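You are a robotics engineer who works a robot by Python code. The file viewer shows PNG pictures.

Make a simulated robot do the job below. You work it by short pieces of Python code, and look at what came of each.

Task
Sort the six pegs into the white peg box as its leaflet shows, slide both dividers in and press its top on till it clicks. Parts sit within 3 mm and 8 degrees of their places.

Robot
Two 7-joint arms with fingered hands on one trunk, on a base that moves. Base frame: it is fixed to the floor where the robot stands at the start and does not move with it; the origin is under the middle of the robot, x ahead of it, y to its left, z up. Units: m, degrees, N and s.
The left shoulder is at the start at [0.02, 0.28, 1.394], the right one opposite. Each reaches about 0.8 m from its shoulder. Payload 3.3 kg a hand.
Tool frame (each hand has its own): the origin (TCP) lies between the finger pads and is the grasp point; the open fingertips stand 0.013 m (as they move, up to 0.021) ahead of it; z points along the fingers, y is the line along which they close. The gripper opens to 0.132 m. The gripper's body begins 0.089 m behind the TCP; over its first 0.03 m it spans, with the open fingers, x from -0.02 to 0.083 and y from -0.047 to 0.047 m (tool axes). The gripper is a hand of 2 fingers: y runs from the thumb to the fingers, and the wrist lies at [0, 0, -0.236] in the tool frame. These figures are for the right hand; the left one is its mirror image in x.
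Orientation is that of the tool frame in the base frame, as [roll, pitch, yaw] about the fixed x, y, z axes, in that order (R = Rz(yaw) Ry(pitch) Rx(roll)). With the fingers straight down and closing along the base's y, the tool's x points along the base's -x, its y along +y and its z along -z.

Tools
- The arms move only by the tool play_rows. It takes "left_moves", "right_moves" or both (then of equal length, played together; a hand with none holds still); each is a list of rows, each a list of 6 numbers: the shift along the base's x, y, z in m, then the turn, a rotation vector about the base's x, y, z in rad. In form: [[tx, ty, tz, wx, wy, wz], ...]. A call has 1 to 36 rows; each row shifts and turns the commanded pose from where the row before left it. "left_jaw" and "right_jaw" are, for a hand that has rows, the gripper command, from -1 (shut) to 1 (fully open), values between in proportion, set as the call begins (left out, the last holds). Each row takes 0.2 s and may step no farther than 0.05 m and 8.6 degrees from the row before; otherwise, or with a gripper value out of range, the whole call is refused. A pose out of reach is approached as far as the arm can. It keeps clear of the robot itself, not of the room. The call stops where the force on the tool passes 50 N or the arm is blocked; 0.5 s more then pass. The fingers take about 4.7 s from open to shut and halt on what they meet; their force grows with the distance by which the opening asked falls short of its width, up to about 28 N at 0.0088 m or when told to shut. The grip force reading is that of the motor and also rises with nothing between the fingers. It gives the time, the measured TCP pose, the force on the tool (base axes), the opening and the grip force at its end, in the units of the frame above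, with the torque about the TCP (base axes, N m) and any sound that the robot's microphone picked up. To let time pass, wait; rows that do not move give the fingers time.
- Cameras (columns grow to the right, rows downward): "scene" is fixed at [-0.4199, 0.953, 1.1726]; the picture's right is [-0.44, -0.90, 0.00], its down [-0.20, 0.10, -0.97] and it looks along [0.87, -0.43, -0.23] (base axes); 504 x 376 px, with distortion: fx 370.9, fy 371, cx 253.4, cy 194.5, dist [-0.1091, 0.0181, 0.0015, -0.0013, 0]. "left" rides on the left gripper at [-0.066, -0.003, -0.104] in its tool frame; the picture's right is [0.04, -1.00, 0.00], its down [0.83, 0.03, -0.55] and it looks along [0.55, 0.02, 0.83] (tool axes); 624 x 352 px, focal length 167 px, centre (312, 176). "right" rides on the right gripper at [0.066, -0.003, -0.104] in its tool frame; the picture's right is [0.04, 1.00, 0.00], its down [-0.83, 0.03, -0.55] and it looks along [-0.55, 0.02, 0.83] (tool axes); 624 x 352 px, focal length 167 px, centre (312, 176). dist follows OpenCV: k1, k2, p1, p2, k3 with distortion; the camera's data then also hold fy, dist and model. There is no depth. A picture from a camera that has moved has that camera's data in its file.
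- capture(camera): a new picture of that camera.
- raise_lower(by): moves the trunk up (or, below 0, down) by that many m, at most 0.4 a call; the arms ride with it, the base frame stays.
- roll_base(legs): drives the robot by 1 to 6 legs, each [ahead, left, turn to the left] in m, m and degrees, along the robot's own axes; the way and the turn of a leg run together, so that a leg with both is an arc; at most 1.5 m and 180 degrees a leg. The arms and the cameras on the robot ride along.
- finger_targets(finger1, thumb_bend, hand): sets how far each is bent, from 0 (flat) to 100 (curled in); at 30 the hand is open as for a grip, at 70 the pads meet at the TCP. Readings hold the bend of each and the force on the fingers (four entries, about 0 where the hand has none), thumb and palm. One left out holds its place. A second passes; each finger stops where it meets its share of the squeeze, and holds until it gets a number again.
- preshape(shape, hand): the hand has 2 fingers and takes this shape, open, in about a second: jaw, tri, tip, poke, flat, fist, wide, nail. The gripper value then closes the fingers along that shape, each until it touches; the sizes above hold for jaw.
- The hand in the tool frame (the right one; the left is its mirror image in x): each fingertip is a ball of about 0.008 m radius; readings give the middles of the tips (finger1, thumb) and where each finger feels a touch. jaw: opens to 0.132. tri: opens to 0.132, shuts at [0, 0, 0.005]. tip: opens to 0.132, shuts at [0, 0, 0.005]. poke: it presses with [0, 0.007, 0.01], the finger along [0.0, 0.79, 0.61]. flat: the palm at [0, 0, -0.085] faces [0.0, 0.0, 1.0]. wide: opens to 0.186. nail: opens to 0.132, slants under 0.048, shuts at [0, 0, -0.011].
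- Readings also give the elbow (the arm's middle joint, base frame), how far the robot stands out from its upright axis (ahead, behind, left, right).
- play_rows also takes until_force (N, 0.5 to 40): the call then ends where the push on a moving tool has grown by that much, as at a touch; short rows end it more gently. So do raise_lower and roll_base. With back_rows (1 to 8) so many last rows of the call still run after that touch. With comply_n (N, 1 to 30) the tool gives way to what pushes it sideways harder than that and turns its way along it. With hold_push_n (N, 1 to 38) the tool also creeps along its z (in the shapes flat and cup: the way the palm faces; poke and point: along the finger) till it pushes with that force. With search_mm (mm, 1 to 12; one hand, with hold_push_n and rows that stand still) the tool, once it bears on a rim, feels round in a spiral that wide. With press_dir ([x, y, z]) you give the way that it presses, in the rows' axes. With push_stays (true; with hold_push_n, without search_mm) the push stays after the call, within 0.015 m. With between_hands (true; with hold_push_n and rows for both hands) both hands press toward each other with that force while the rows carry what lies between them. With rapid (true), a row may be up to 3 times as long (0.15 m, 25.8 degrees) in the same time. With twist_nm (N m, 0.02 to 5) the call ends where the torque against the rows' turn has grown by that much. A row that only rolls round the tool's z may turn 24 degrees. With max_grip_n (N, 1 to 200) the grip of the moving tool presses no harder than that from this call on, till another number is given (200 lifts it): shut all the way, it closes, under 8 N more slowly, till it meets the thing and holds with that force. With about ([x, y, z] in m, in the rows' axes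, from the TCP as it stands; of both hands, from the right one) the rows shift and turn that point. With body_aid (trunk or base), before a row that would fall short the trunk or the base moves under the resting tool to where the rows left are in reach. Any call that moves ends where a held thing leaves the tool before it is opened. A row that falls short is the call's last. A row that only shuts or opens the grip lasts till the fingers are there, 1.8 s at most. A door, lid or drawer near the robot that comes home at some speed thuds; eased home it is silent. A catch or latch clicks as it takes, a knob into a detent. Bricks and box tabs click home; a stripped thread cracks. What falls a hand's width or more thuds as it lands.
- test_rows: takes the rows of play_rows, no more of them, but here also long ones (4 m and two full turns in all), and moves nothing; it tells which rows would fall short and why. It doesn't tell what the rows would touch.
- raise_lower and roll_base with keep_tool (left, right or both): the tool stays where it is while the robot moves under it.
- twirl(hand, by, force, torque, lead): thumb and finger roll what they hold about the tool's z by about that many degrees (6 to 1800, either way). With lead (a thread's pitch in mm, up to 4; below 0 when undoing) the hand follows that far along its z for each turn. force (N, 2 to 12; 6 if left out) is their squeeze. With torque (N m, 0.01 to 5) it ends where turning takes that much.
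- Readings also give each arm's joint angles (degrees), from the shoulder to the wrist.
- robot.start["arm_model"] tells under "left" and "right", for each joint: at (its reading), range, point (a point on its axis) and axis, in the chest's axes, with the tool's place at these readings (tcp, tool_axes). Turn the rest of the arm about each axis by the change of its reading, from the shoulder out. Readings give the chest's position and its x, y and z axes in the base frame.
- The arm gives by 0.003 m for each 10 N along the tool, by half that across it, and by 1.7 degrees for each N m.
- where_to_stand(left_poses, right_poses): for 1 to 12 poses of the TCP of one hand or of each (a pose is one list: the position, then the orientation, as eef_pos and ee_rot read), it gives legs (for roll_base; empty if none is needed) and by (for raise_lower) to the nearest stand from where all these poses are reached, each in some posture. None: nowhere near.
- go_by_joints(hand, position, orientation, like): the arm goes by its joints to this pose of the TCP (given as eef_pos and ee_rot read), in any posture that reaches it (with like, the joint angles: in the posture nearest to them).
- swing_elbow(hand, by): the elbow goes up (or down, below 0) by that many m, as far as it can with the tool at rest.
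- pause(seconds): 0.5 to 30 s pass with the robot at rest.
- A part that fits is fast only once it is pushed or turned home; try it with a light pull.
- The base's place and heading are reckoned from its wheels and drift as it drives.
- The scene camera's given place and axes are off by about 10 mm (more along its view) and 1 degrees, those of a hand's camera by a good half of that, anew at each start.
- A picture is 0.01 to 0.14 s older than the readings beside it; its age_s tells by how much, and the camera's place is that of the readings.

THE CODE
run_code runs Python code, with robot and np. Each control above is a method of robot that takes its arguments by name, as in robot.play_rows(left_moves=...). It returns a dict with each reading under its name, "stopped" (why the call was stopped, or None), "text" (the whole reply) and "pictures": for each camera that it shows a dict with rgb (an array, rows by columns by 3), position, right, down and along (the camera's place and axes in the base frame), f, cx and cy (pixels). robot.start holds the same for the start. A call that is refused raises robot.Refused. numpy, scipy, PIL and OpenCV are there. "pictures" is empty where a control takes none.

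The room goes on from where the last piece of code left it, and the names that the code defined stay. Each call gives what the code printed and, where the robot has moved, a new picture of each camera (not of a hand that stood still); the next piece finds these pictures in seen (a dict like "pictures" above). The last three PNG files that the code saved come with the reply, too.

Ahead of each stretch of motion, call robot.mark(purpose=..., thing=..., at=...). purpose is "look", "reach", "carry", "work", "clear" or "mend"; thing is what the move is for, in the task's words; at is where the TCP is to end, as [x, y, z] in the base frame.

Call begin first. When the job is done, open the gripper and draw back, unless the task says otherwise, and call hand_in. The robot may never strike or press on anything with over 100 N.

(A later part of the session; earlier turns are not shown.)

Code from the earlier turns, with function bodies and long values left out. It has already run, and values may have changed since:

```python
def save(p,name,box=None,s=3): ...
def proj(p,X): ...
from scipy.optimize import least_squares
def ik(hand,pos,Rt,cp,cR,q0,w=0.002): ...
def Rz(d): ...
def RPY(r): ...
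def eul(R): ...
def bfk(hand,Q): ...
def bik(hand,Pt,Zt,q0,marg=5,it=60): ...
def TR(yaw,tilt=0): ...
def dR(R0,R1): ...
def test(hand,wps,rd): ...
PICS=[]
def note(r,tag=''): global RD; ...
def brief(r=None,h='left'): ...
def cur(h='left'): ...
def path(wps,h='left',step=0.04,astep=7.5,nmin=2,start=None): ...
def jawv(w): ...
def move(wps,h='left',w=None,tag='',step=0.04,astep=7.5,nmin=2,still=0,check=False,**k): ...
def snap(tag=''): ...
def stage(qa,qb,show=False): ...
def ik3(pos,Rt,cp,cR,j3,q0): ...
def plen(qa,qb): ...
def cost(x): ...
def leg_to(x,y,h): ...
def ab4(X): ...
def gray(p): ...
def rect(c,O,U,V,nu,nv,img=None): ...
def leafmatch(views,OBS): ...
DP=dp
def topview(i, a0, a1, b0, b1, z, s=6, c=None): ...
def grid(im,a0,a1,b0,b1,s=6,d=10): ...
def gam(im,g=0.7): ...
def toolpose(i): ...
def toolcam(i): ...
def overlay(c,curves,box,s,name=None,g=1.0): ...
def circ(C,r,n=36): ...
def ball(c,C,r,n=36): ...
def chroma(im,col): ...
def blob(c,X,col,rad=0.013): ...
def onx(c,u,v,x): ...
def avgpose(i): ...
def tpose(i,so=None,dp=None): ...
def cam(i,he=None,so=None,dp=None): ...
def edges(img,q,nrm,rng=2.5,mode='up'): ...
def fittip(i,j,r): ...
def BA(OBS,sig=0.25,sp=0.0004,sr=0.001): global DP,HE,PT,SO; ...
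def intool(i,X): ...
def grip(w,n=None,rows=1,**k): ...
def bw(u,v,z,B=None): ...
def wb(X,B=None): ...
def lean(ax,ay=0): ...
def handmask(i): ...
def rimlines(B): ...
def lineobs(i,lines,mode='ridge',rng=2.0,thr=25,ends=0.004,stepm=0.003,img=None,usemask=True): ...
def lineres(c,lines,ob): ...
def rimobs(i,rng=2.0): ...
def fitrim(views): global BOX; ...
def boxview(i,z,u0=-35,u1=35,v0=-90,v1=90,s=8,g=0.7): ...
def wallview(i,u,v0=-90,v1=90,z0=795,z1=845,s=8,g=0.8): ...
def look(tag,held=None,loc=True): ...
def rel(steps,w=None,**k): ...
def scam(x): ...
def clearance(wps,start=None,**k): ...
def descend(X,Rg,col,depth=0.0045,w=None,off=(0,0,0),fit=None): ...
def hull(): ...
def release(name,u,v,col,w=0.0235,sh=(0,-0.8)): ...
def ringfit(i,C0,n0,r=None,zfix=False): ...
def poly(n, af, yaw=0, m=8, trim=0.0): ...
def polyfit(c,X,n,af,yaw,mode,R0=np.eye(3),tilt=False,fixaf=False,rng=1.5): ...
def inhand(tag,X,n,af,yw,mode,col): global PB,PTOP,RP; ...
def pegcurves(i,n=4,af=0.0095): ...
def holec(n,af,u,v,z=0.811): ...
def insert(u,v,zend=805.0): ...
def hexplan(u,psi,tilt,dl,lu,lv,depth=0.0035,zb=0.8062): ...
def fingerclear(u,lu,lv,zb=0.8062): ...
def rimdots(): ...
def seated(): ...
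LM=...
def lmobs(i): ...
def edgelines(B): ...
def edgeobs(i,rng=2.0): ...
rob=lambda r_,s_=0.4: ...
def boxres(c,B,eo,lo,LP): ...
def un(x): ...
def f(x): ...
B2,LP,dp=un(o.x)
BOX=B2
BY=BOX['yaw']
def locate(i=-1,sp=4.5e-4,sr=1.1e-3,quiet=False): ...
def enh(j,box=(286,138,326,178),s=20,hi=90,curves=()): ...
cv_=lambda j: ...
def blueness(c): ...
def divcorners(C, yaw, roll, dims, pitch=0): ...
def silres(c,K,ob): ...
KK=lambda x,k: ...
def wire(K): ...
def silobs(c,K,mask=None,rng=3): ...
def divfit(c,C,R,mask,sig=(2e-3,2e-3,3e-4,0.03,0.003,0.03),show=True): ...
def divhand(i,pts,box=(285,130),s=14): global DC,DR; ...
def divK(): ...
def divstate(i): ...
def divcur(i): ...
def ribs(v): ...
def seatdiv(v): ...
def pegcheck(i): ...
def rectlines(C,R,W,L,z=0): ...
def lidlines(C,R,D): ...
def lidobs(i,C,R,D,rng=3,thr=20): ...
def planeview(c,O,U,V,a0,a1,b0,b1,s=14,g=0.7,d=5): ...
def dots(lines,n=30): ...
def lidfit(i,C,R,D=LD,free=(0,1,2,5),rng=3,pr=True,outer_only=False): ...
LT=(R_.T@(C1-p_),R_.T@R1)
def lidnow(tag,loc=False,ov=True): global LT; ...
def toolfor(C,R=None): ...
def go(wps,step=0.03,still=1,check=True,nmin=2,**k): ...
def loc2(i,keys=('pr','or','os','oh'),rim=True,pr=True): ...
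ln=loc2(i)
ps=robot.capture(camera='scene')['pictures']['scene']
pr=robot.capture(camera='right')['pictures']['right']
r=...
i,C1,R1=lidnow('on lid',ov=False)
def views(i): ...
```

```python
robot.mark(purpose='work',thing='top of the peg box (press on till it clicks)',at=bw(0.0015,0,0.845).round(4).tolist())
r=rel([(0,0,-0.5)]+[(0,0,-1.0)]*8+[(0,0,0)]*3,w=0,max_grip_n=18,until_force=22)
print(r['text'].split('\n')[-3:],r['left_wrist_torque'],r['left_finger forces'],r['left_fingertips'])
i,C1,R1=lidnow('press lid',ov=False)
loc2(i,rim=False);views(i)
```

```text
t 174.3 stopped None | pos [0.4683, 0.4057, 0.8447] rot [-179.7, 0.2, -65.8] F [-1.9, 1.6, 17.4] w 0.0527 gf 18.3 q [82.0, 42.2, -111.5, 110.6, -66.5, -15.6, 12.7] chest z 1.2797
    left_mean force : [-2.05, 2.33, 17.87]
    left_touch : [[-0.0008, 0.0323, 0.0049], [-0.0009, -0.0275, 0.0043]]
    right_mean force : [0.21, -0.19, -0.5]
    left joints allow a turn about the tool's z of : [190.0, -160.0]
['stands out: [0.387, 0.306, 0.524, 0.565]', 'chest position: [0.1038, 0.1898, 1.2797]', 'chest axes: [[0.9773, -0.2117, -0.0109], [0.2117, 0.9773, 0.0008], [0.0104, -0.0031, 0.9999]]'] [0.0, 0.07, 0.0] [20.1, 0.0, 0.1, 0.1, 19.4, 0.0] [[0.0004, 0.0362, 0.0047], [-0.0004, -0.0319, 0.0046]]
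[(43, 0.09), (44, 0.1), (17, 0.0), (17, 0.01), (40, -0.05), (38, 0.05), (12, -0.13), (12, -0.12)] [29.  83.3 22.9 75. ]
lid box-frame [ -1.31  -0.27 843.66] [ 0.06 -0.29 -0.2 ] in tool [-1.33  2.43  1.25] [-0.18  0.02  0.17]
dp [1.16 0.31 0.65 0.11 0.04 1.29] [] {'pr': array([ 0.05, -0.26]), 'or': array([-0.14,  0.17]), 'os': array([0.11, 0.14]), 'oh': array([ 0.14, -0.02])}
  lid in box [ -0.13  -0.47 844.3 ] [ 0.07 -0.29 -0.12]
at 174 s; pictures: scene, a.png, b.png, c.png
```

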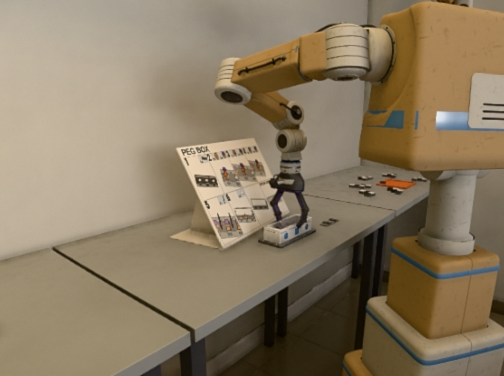

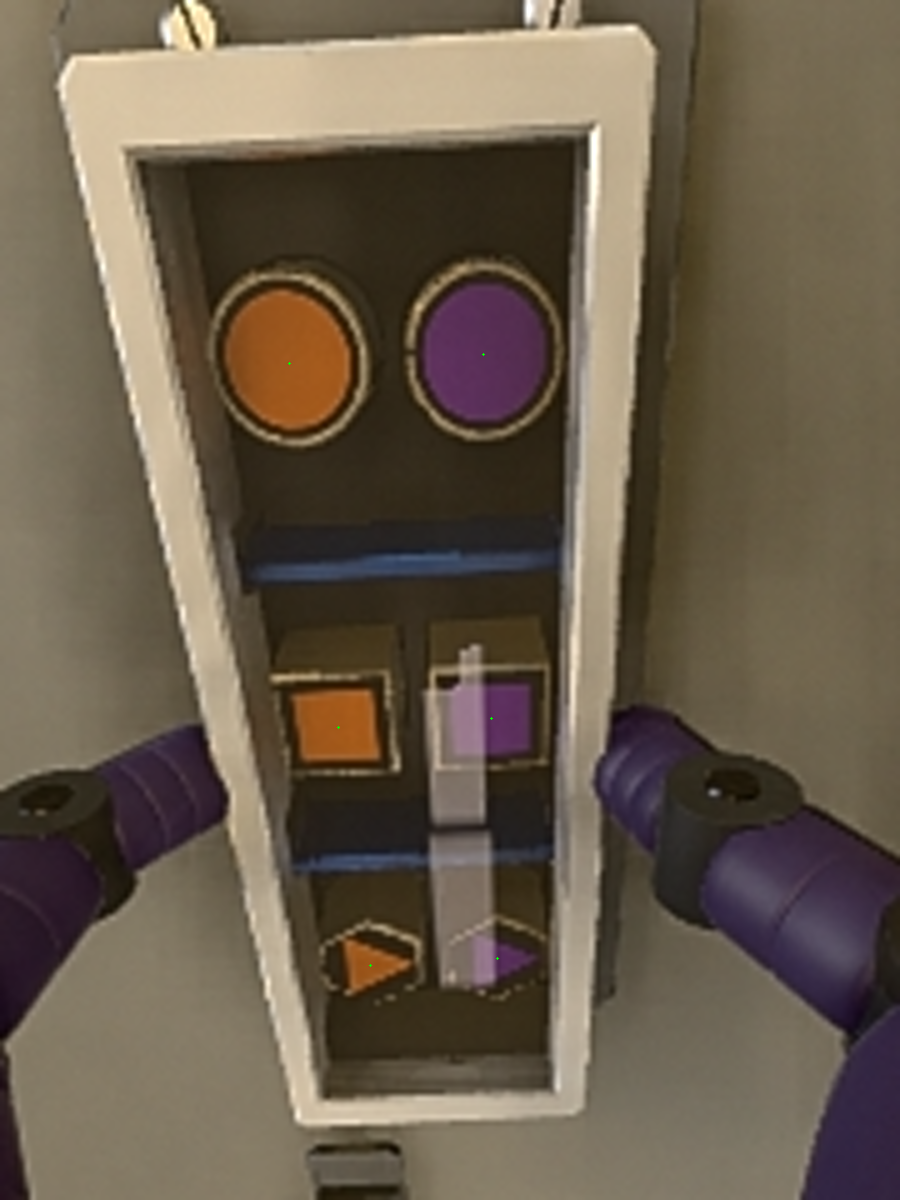

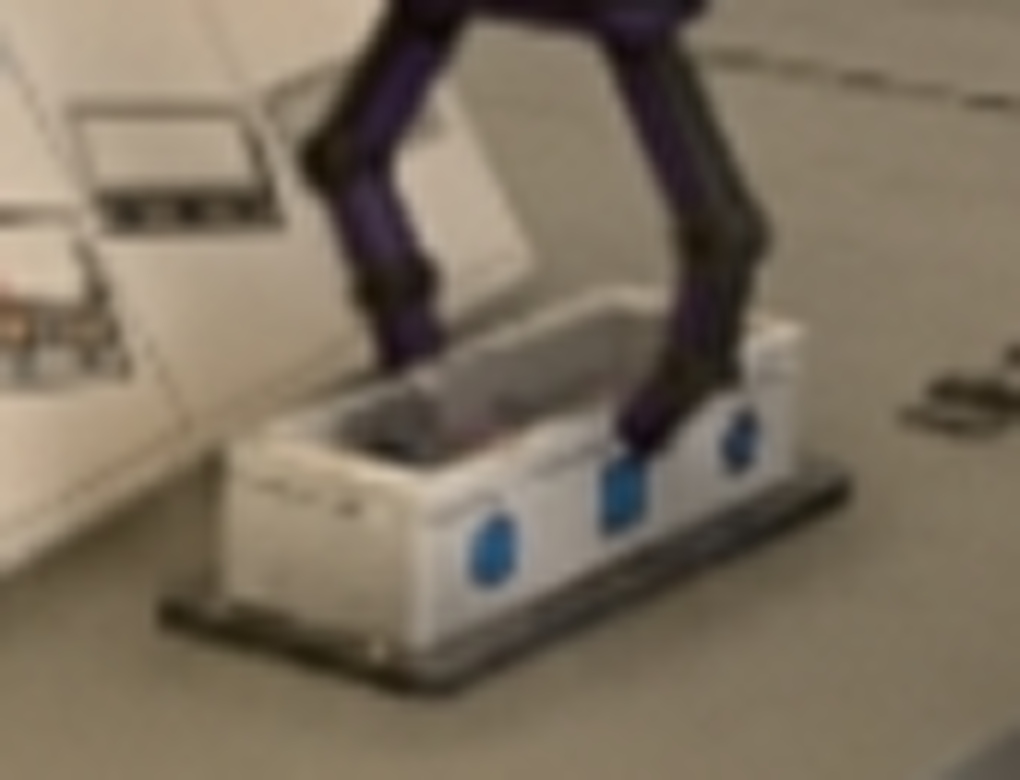

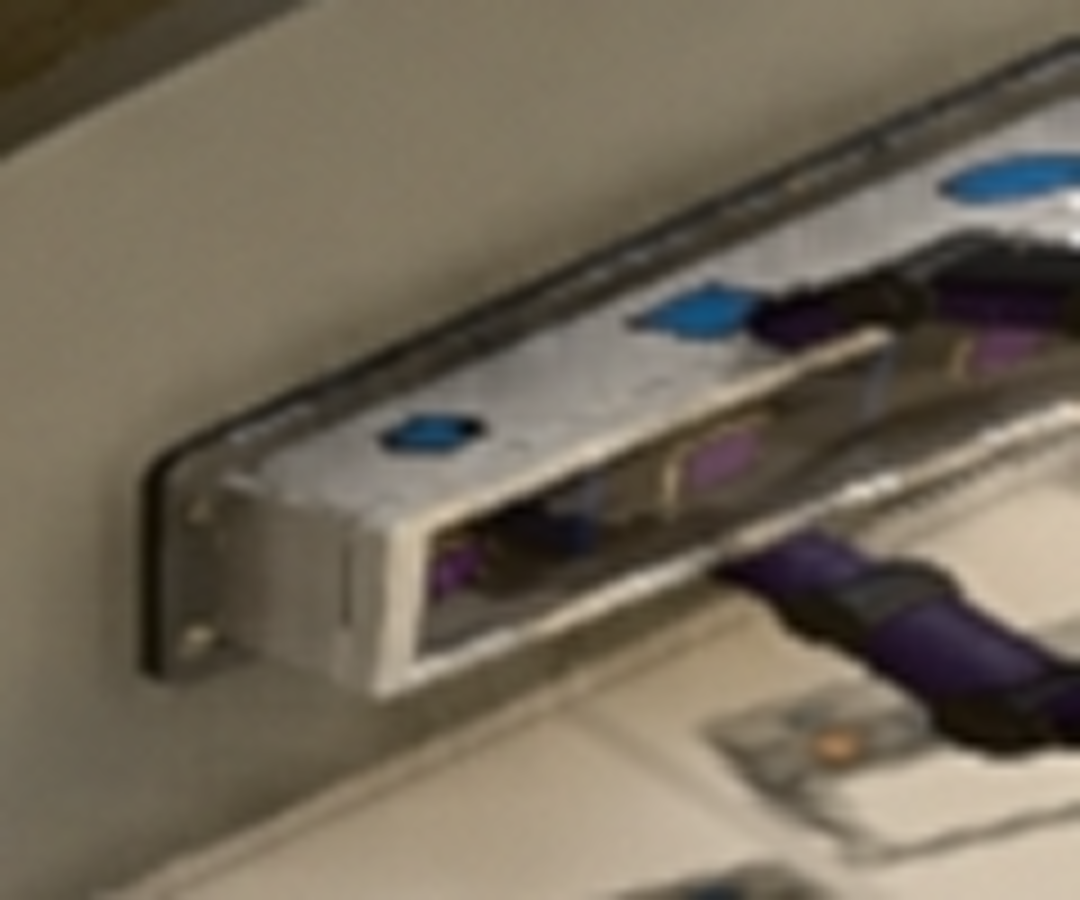

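```python
print(r['text'])
def avgcap(c,n=8): 
    return np.mean([robot.capture(camera=c)['pictures'][c]['rgb'].astype(float) for _ in range(n)],0)
S1=avgcap('scene');Rr1=avgcap('right')
save(S1.round().astype(np.uint8),'b.png',(255,210,320,252),18);save(Rr1.round().astype(np.uint8),'c.png',(514,100,604,170),13)
save(PICS[i]['pic'],'a.png',(400,0,624,330),4)
```

```text
t: 174.3
left_eef_pos: [0.4683, 0.4057, 0.8447]
left_ee_rot: [-179.7, 0.2, -65.8]
left_ft_force: [-1.9, 1.6, 17.4]
left_mean force: [-2.05, 2.33, 17.87]
left_wrist_torque: [0.0, 0.07, 0.0]
left_grip_width: 0.0527
left_grip_force: 18.3
left_shape: jaw
left_bend: [54.0, 55.0]
left_finger forces: [20.1, 0.0, 0.1, 0.1, 19.4, 0.0]
left_fingertips: [[0.0004, 0.0362, 0.0047], [-0.0004, -0.0319, 0.0046]]
left_touch: [[-0.0008, 0.0323, 0.0049], [-0.0009, -0.0275, 0.0043]]
left_joint angles: [82.0, 42.2, -111.5, 110.6, -66.5, -15.6, 12.7]
left_elbow: [0.4421, 0.5855, 1.2374]
right_eef_pos: [0.3214, -0.1933, 1.1054]
right_ee_rot: [-180.0, -0.2, 167.8]
right_ft_force: [0.4, -0.5, -0.2]
right_mean force: [0.21, -0.19, -0.5]
right_wrist_torque: [-0.02, -0.03, 0.01]
right_grip_width: 0.1319
right_grip_force: 0.1
right_shape: jaw
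right_bend: [30.0, 30.0]
right_finger forces: [0.0, 0.0, 0.0, 0.0, 0.0, 0.1]
right_fingertips: [[0.0002, 0.0738, 0.0054], [-0.0001, -0.0744, 0.0053]]
right_joint angles: [135.4, 52.5, -114.3, 128.5, -83.8, 28.2, 71.8]
right_elbow: [0.1597, -0.3251, 1.4128]
left joints allow a turn about the tool's z of: [190.0, -160.0]
trunk travel left (down, up): [-0.562, 0.199]
robot x, y, heading: [0.0988, 0.1954, -12.2]
stands out: [0.387, 0.306, 0.524, 0.565]
chest position: [0.1038, 0.1898, 1.2797]
chest axes: [[0.9773, -0.2117, -0.0109], [0.2117, 0.9773, 0.0008], [0.0104, -0.0031, 0.9999]]
at 174 s; pictures: b.png, c.png, a.png
```

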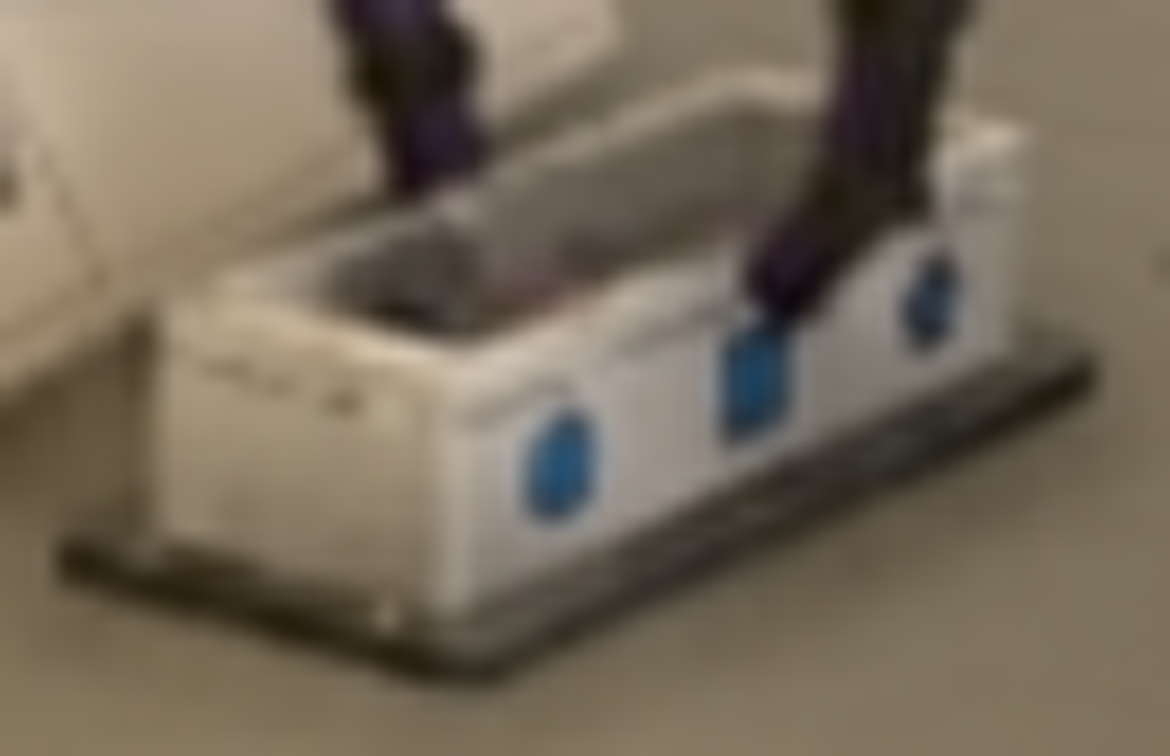

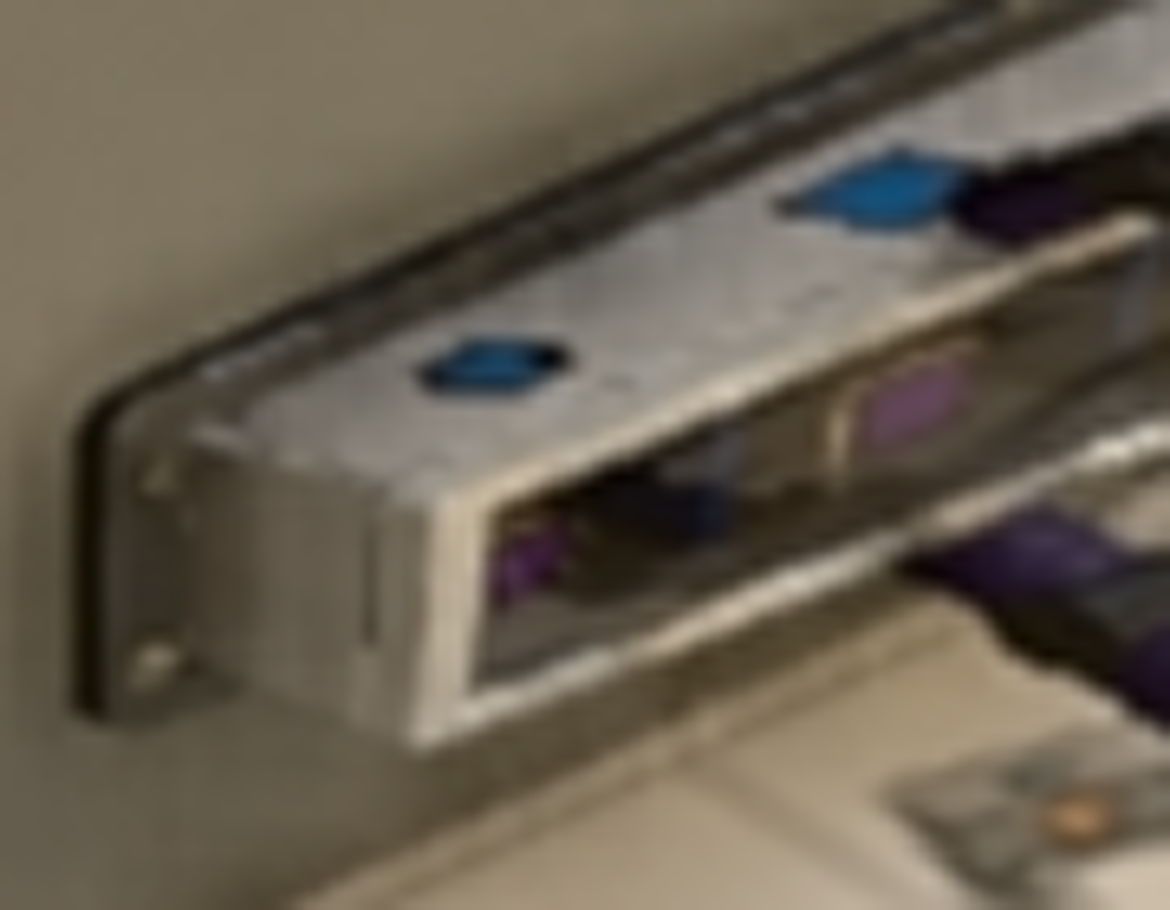

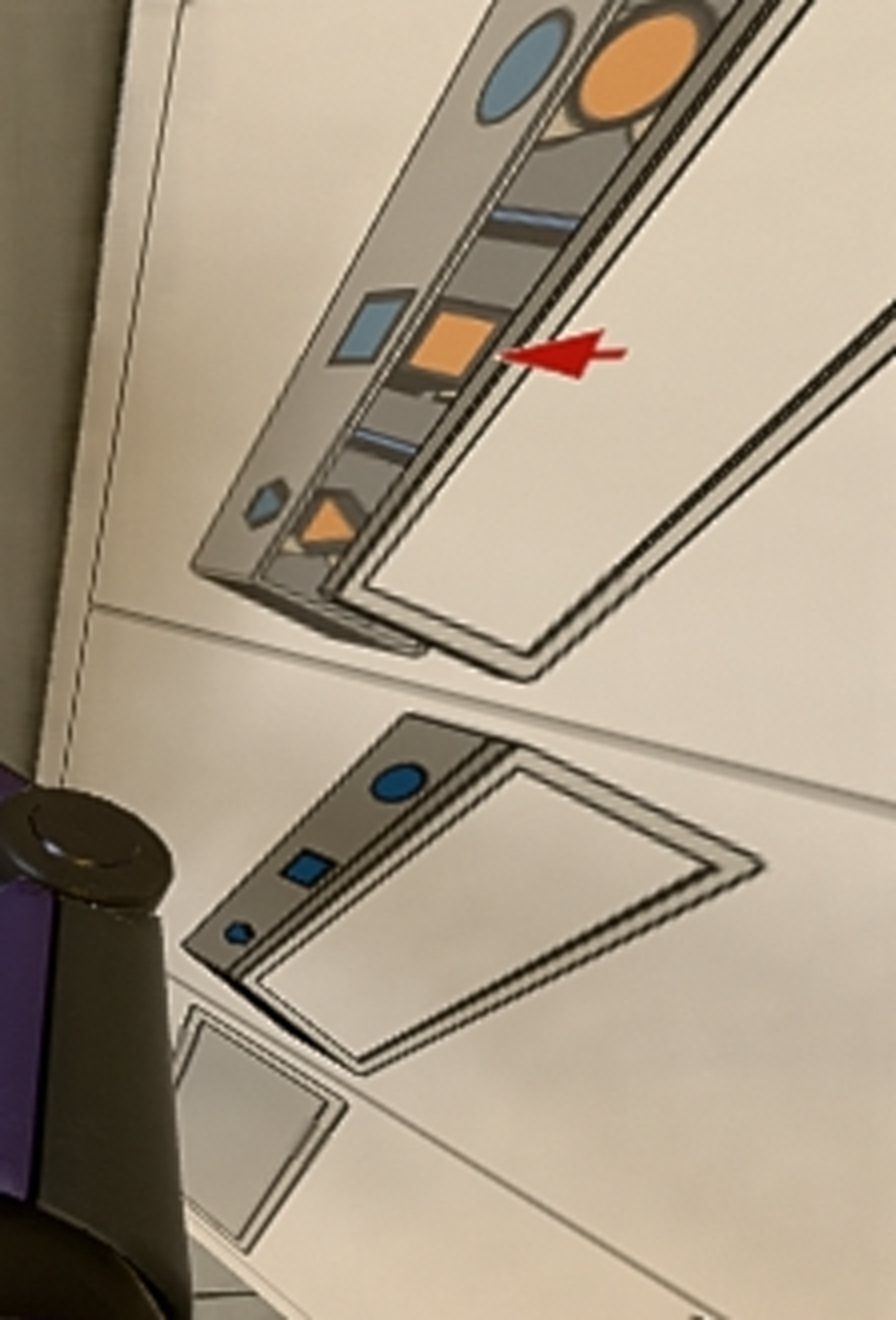

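```python
r=rel([(0.1,0.15,-1.0)]*6+[(0,0,0)]*3,w=0,max_grip_n=26,until_force=15)
print(r['text'].split('\n')[-2:],r['left_wrist_torque'],r['left_finger forces'],r['left_fingertips'])
i,C1,R1=lidnow('press lid',ov=False)
loc2(i,rim=False);views(i)
```

```text
t 176.3 stopped None | pos [0.4687, 0.4061, 0.8434] rot [-179.7, 0.0, -66.1] F [-1.1, 1.6, 25.0] w 0.0527 gf 25.8 q [81.4, 42.4, -111.6, 110.0, -65.9, -15.9, 11.8] chest z 1.2797
    left_mean force : [-1.09, 1.66, 25.43]
    left_touch : [[0.0, 0.0306, 0.0043], [-0.0004, -0.0263, 0.0043]]
    right_mean force : [0.02, -0.03, 0.12]
    left joints allow a turn about the tool's z of : [190.0, -160.0]
    heard : snap
['chest axes: [[0.9773, -0.2118, -0.0106], [0.2118, 0.9773, 0.0013], [0.0101, -0.0035, 0.9999]]', 'heard: snap'] [0.0, 0.06, 0.01] [30.0, 0.1, 0.0, 0.1, 29.1, 0.0] [[-0.0002, 0.0366, 0.0033], [-0.0004, -0.0319, 0.0046]]
[(43, 0.01), (43, 0.1), (17, 0.1), (17, 0.0), (39, 0.03), (38, -0.8), (12, -0.17), (12, -0.19)] [29.  83.3 22.8 75.1]
lid box-frame [ -1.25   0.06 843.45] [ 0.13 -0.47 -0.32] in tool [-1.35  3.   -0.93] [ 0.09 -0.17  0.16]
dp [1.14 0.36 0.03 0.34 0.12 1.62] [] {'pr': array([ 0. , -0.3]), 'or': array([-0.13,  0.24]), 'os': array([0.16, 0.16]), 'oh': array([ 0.15, -0.12])}
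  lid in box [ -0.07  -0.09 843.48] [ 0.15 -0.47 -0.23]
at 176 s; pictures: scene, left, a.png, b.png, c.png
```

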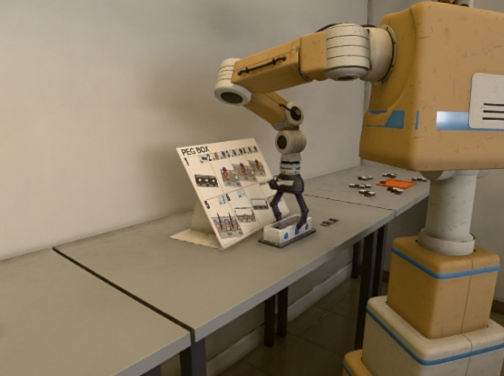

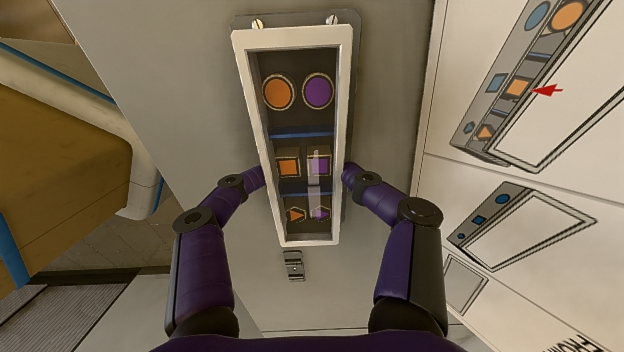

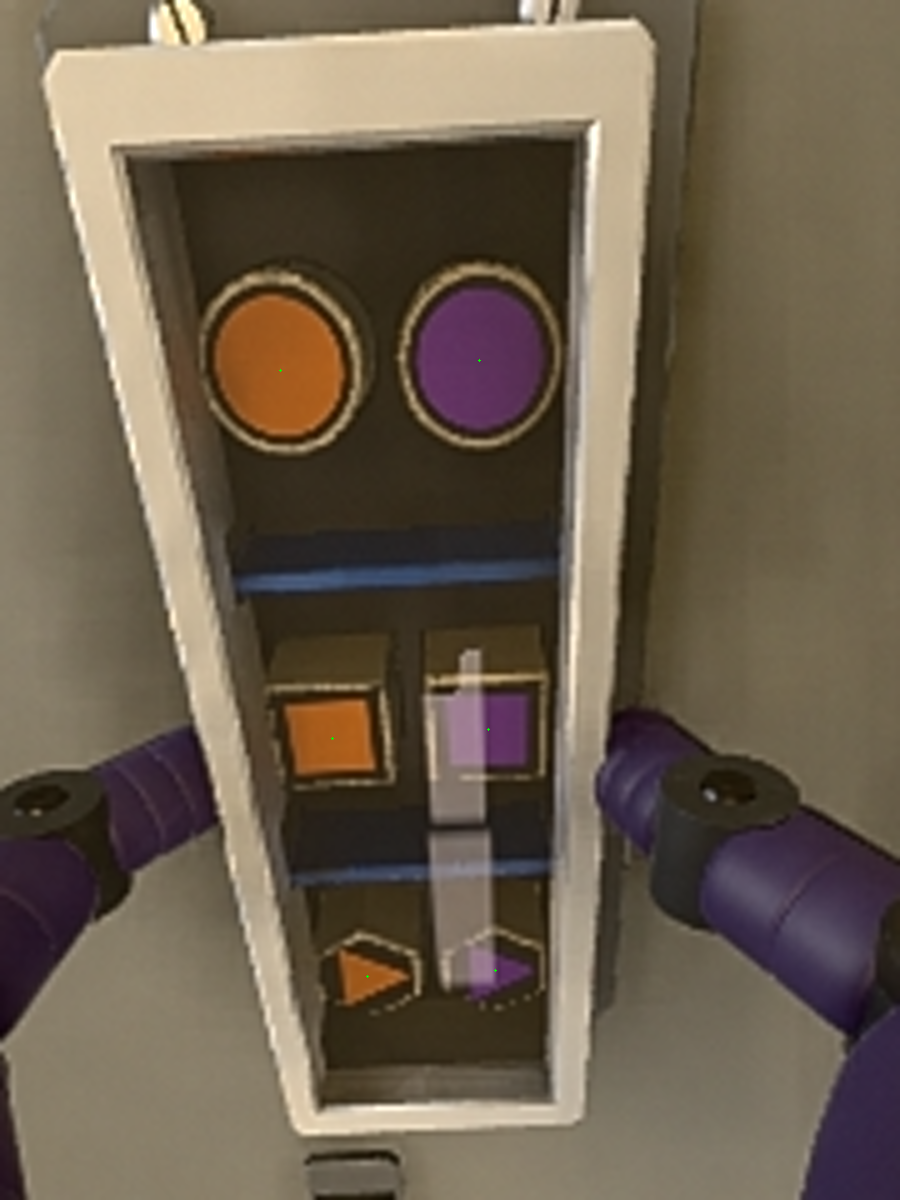

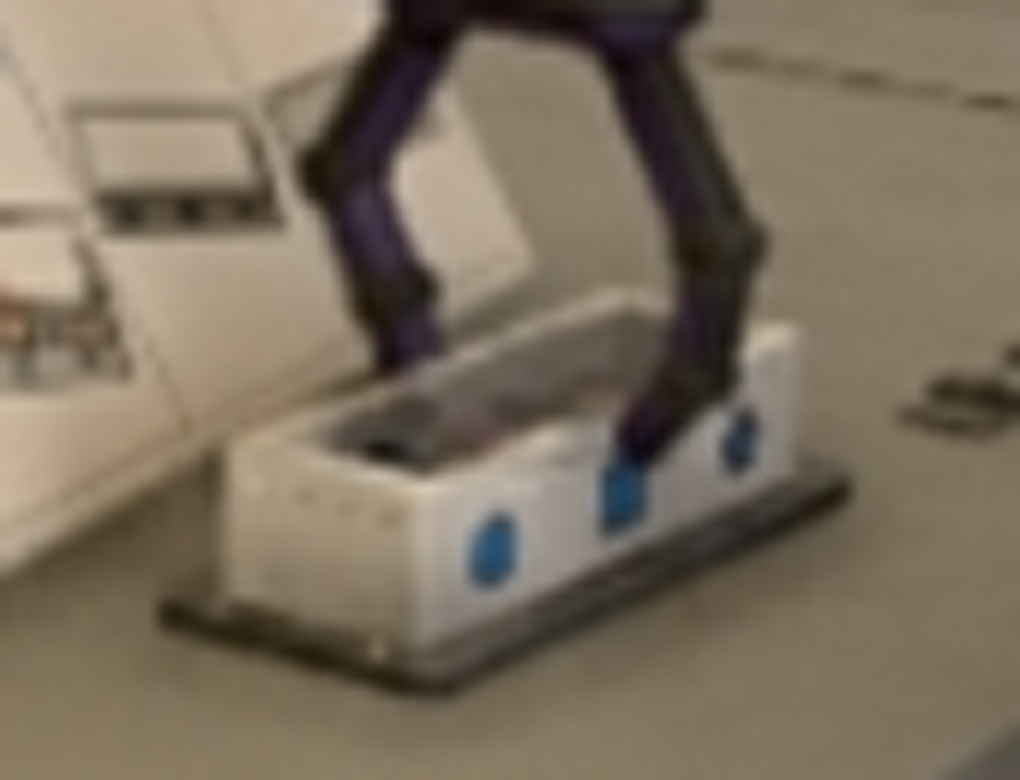

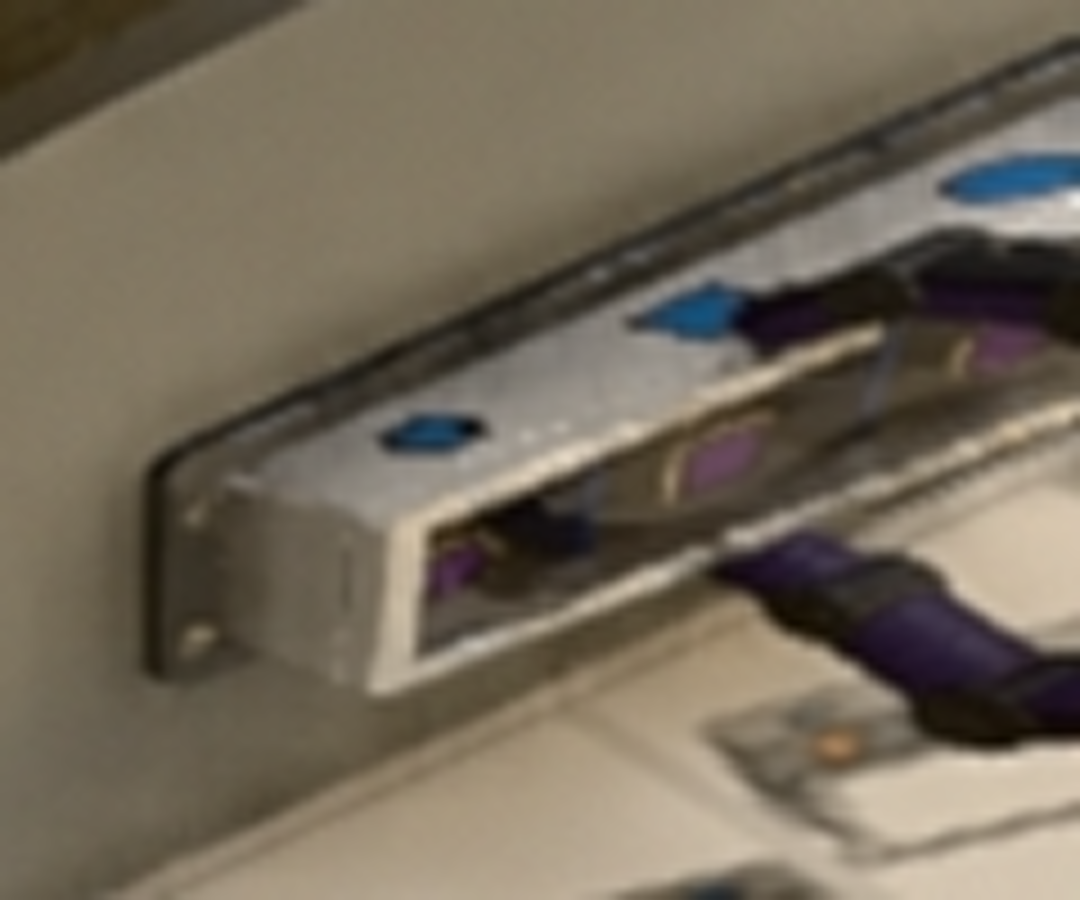

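```python
robot.mark(purpose='work',thing='top of the peg box (light pull to check)',at=bw(0.002,0,0.847).round(4).tolist())
r=rel([(0,0,1.5),(0,0,3),(0,0,3),(0,0,2),(0,0,1)]+[(0,0,0)]*2)
print(r['text'].split('\n')[-1:],r['left_wrist_torque'],r['left_finger forces'],r['left_fingertips'])
i,C1,R1=lidnow('ease lid',ov=False)
loc2(i,rim=False);
```

```text
t 177.8 stopped None | pos [0.4693, 0.4063, 0.8453] rot [-179.7, 0.2, -65.9] F [0.7, -0.7, 2.3] w 0.0527 gf 25.9 q [81.7, 42.5, -111.4, 110.9, -66.5, -16.0, 12.7] chest z 1.2812
    left_mean force : [0.61, -0.66, 3.17]
    left_touch : [[-0.0003, 0.0313, 0.0038], [-0.0003, -0.0276, 0.0042]]
    right_mean force : [0.08, -0.14, 0.01]
    left joints allow a turn about the tool's z of : [190.0, -160.0]
['chest axes: [[0.9772, -0.2118, -0.0121], [0.2118, 0.9773, 0.0004], [0.0117, -0.0029, 0.9999]]'] [-0.05, 0.03, 0.02] [27.2, 0.0, 0.0, 0.1, 27.5, 0.0] [[-0.0002, 0.0366, 0.0033], [-0.0004, -0.0319, 0.0046]]
[(43, 0.09), (43, 0.18), (17, 0.09), (16, -0.01), (40, -0.08), (38, -0.72), (12, -0.13), (12, -0.11)] [29.  83.3 22.7 75. ]
lid box-frame [ -0.57   0.07 843.68] [ 0.18 -0.44 -0.22] in tool [-1.14  2.7   0.92] [-0.06 -0.1   0.16]
dp [ 0.58  0.11 -0.02  0.24  0.1   1.36] [] {'pr': array([-0.01, -0.21]), 'or': array([-0.13,  0.2 ]), 'os': array([0.15, 0.08]), 'oh': array([ 0.09, -0.08])}
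  lid in box [  0.01  -0.07 843.66] [ 0.2  -0.44 -0.14]
at 178 s; pictures: scene
```

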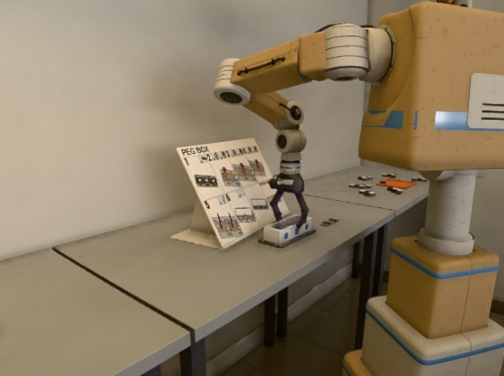

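```python
r=rel([(0,0,1.2),(0,0,1.2),(0,0,1.1)]+[(0,0,0)]*3,w=0,max_grip_n=12)
print(r['text'].split('\n')[-1:],r['left_wrist_torque'],r['left_finger forces'],r['left_fingertips'])
i,C1,R1=lidnow('pull lid',ov=False)
loc2(i,rim=False);views(i)
```

```text
t 179.1 stopped None | pos [0.4671, 0.4065, 0.8471] rot [-179.7, 0.2, -65.9] F [0.6, -0.4, -1.2] w 0.0529 gf 12.2 q [82.1, 42.7, -111.2, 111.6, -67.0, -15.9, 13.3] chest z 1.2812
    left_mean force : [0.83, -0.91, -1.73]
    left_touch : [[0.0002, 0.0312, 0.0059], [0.0, -0.0266, 0.0036]]
    right_mean force : [0.18, -0.13, -0.07]
    left joints allow a turn about the tool's z of : [190.0, -160.0]
['chest axes: [[0.9773, -0.2117, -0.0123], [0.2117, 0.9773, 0.0002], [0.012, -0.0028, 0.9999]]'] [0.01, -0.03, -0.03] [11.8, 0.0, 0.0, 0.1, 12.1, 0.1] [[-0.0007, 0.0358, 0.0052], [-0.0001, -0.0334, 0.0041]]
[(44, 0.11), (44, 0.09), (17, 0.01), (15, -0.01), (40, -0.06), (38, -0.3), (12, 0.04), (12, -0.04)] [29.  83.3 22.8 74.9]
lid box-frame [ -1.38   1.29 844.77] [-0.89 -0.51 -0.22] in tool [-1.16  2.08  2.2 ] [-1.1  -0.25  0.16]
dp [ 1.66 -0.46 -1.19  1.    0.2   1.75] [] {'pr': array([ 0.1 , -0.08]), 'or': array([-0.35,  0.33]), 'os': array([0.19, 0.09]), 'oh': array([ 0.23, -0.73])}
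  lid in box [ -0.06   0.18 843.58] [-0.83 -0.52 -0.12]
at 179 s; pictures: scene, a.png, b.png, c.png
```

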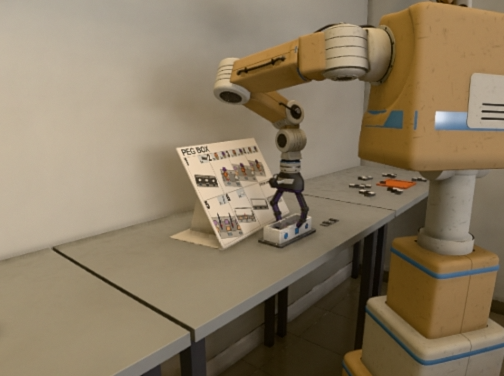

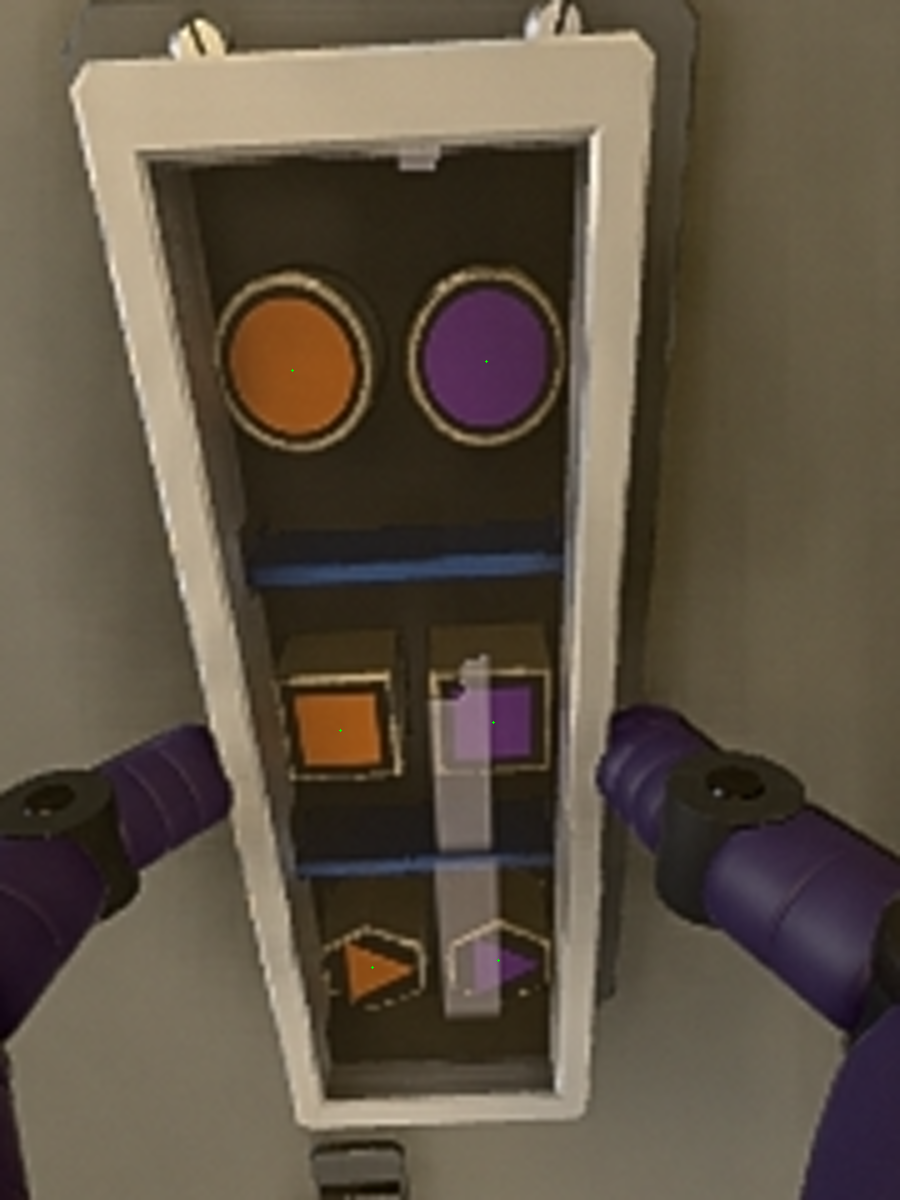

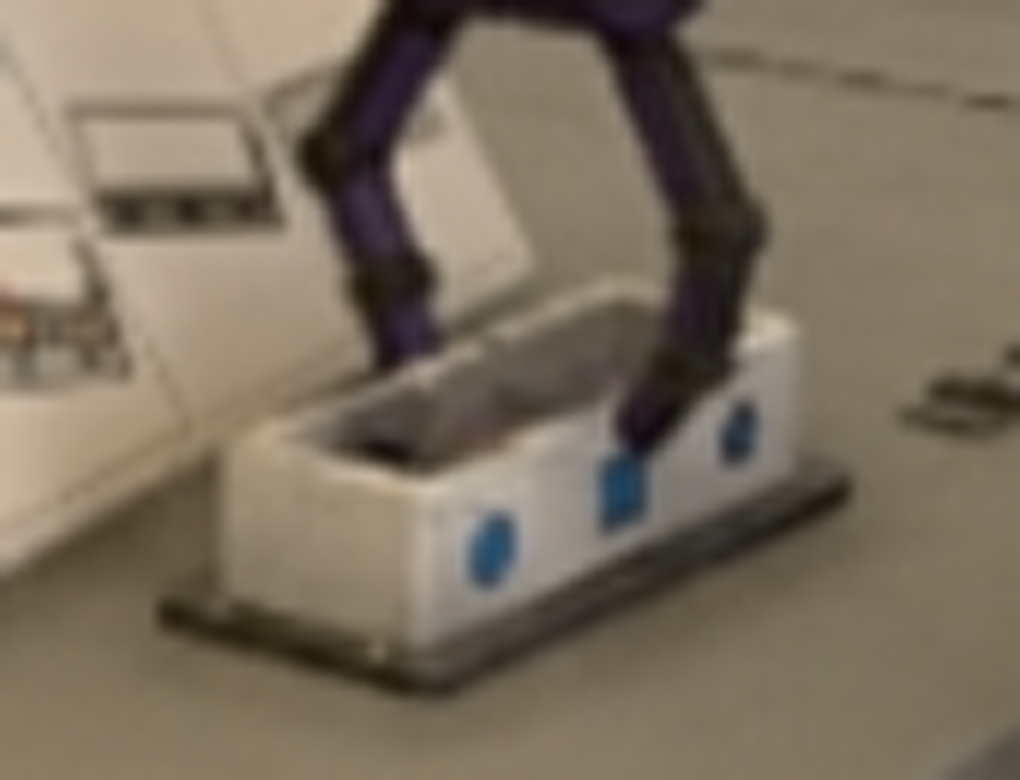

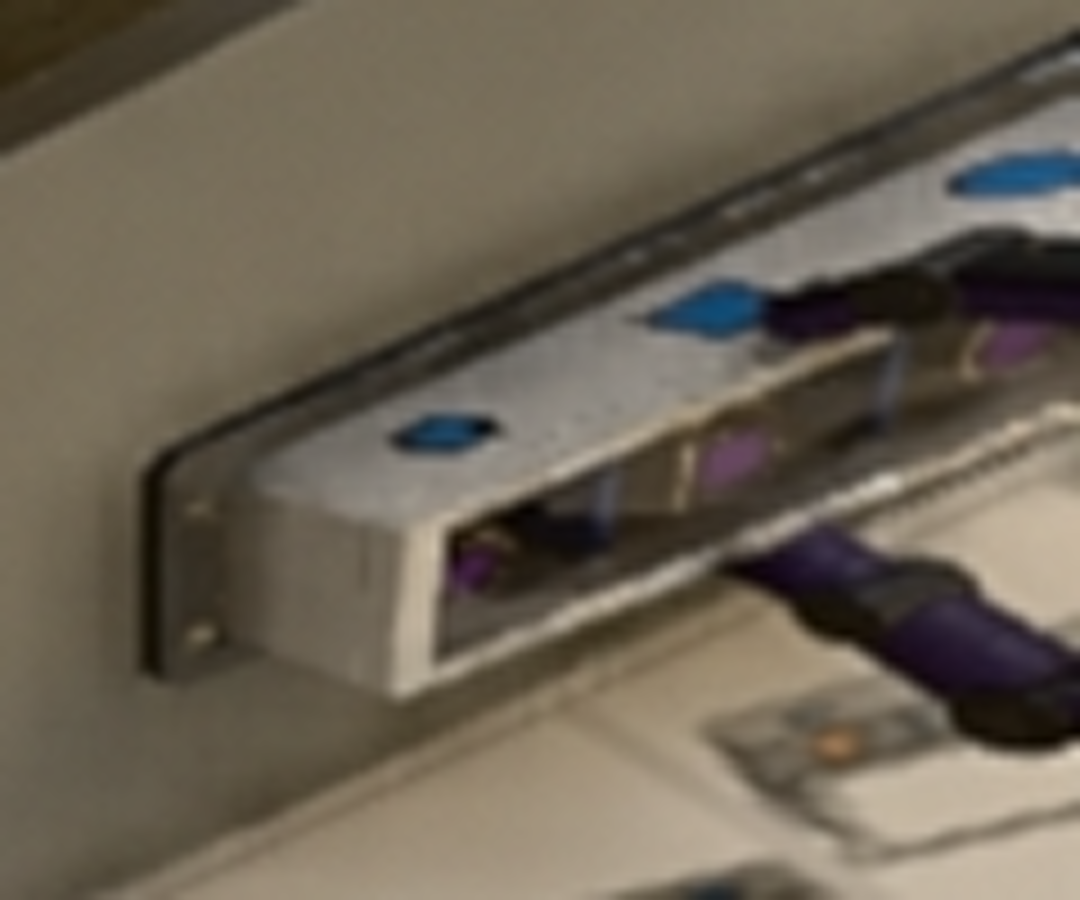

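```python
r=rel([(0,0,-1.2),(0,0,-1.2),(0,0,-0.8)]+[(0,0,0)]*2)
print(r['text'].split('\n')[-1:],r['left_wrist_torque'],r['left_finger forces'],r['left_fingertips'])
i,C1,R1=lidnow('down lid',ov=False)
loc2(i,rim=False);views(i)
```

```text
t 180.2 stopped None | pos [0.468, 0.4069, 0.8461] rot [-179.7, 0.2, -66.0] F [-0.4, -2.0, 3.1] w 0.0524 gf 11.4 q [81.7, 42.6, -111.3, 111.0, -66.7, -15.9, 12.7] chest z 1.2813
    left_mean force : [-0.55, -1.39, 2.54]
    left_touch : [[-0.0002, 0.0316, 0.0052], [0.0005, -0.0267, 0.0048]]
    right_mean force : [0.54, 0.42, -0.02]
    left joints allow a turn about the tool's z of : [190.0, -160.0]
['chest axes: [[0.9773, -0.2117, -0.0119], [0.2118, 0.9773, 0.0006], [0.0115, -0.0031, 0.9999]]'] [-0.02, -0.02, 0.04] [13.3, 0.0, 0.0, 0.0, 11.9, 0.0] [[-0.0007, 0.0358, 0.0052], [-0.0005, -0.0339, 0.0052]]
[(43, 0.0), (44, 0.1), (17, 0.1), (17, 0.09), (40, -0.01), (41, 0.01), (12, -0.11), (12, -0.16)] [29.  83.3 22.8 75. ]
lid box-frame [ -0.61   0.67 844.08] [ 0.12 -0.48 -0.25] in tool [-1.06  2.3   1.65] [-0.07 -0.16  0.21]
dp [ 0.83 -0.39 -0.42  0.41  0.13  1.69] [] {'pr': array([-0.02, -0.16]), 'or': array([-0.16,  0.26]), 'os': array([0.16, 0.07]), 'oh': array([ 0.16, -0.16])}
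  lid in box [ -0.01  -0.03 843.66] [ 0.14 -0.48 -0.16]
at 180 s; pictures: scene, a.png, b.png, c.png
```

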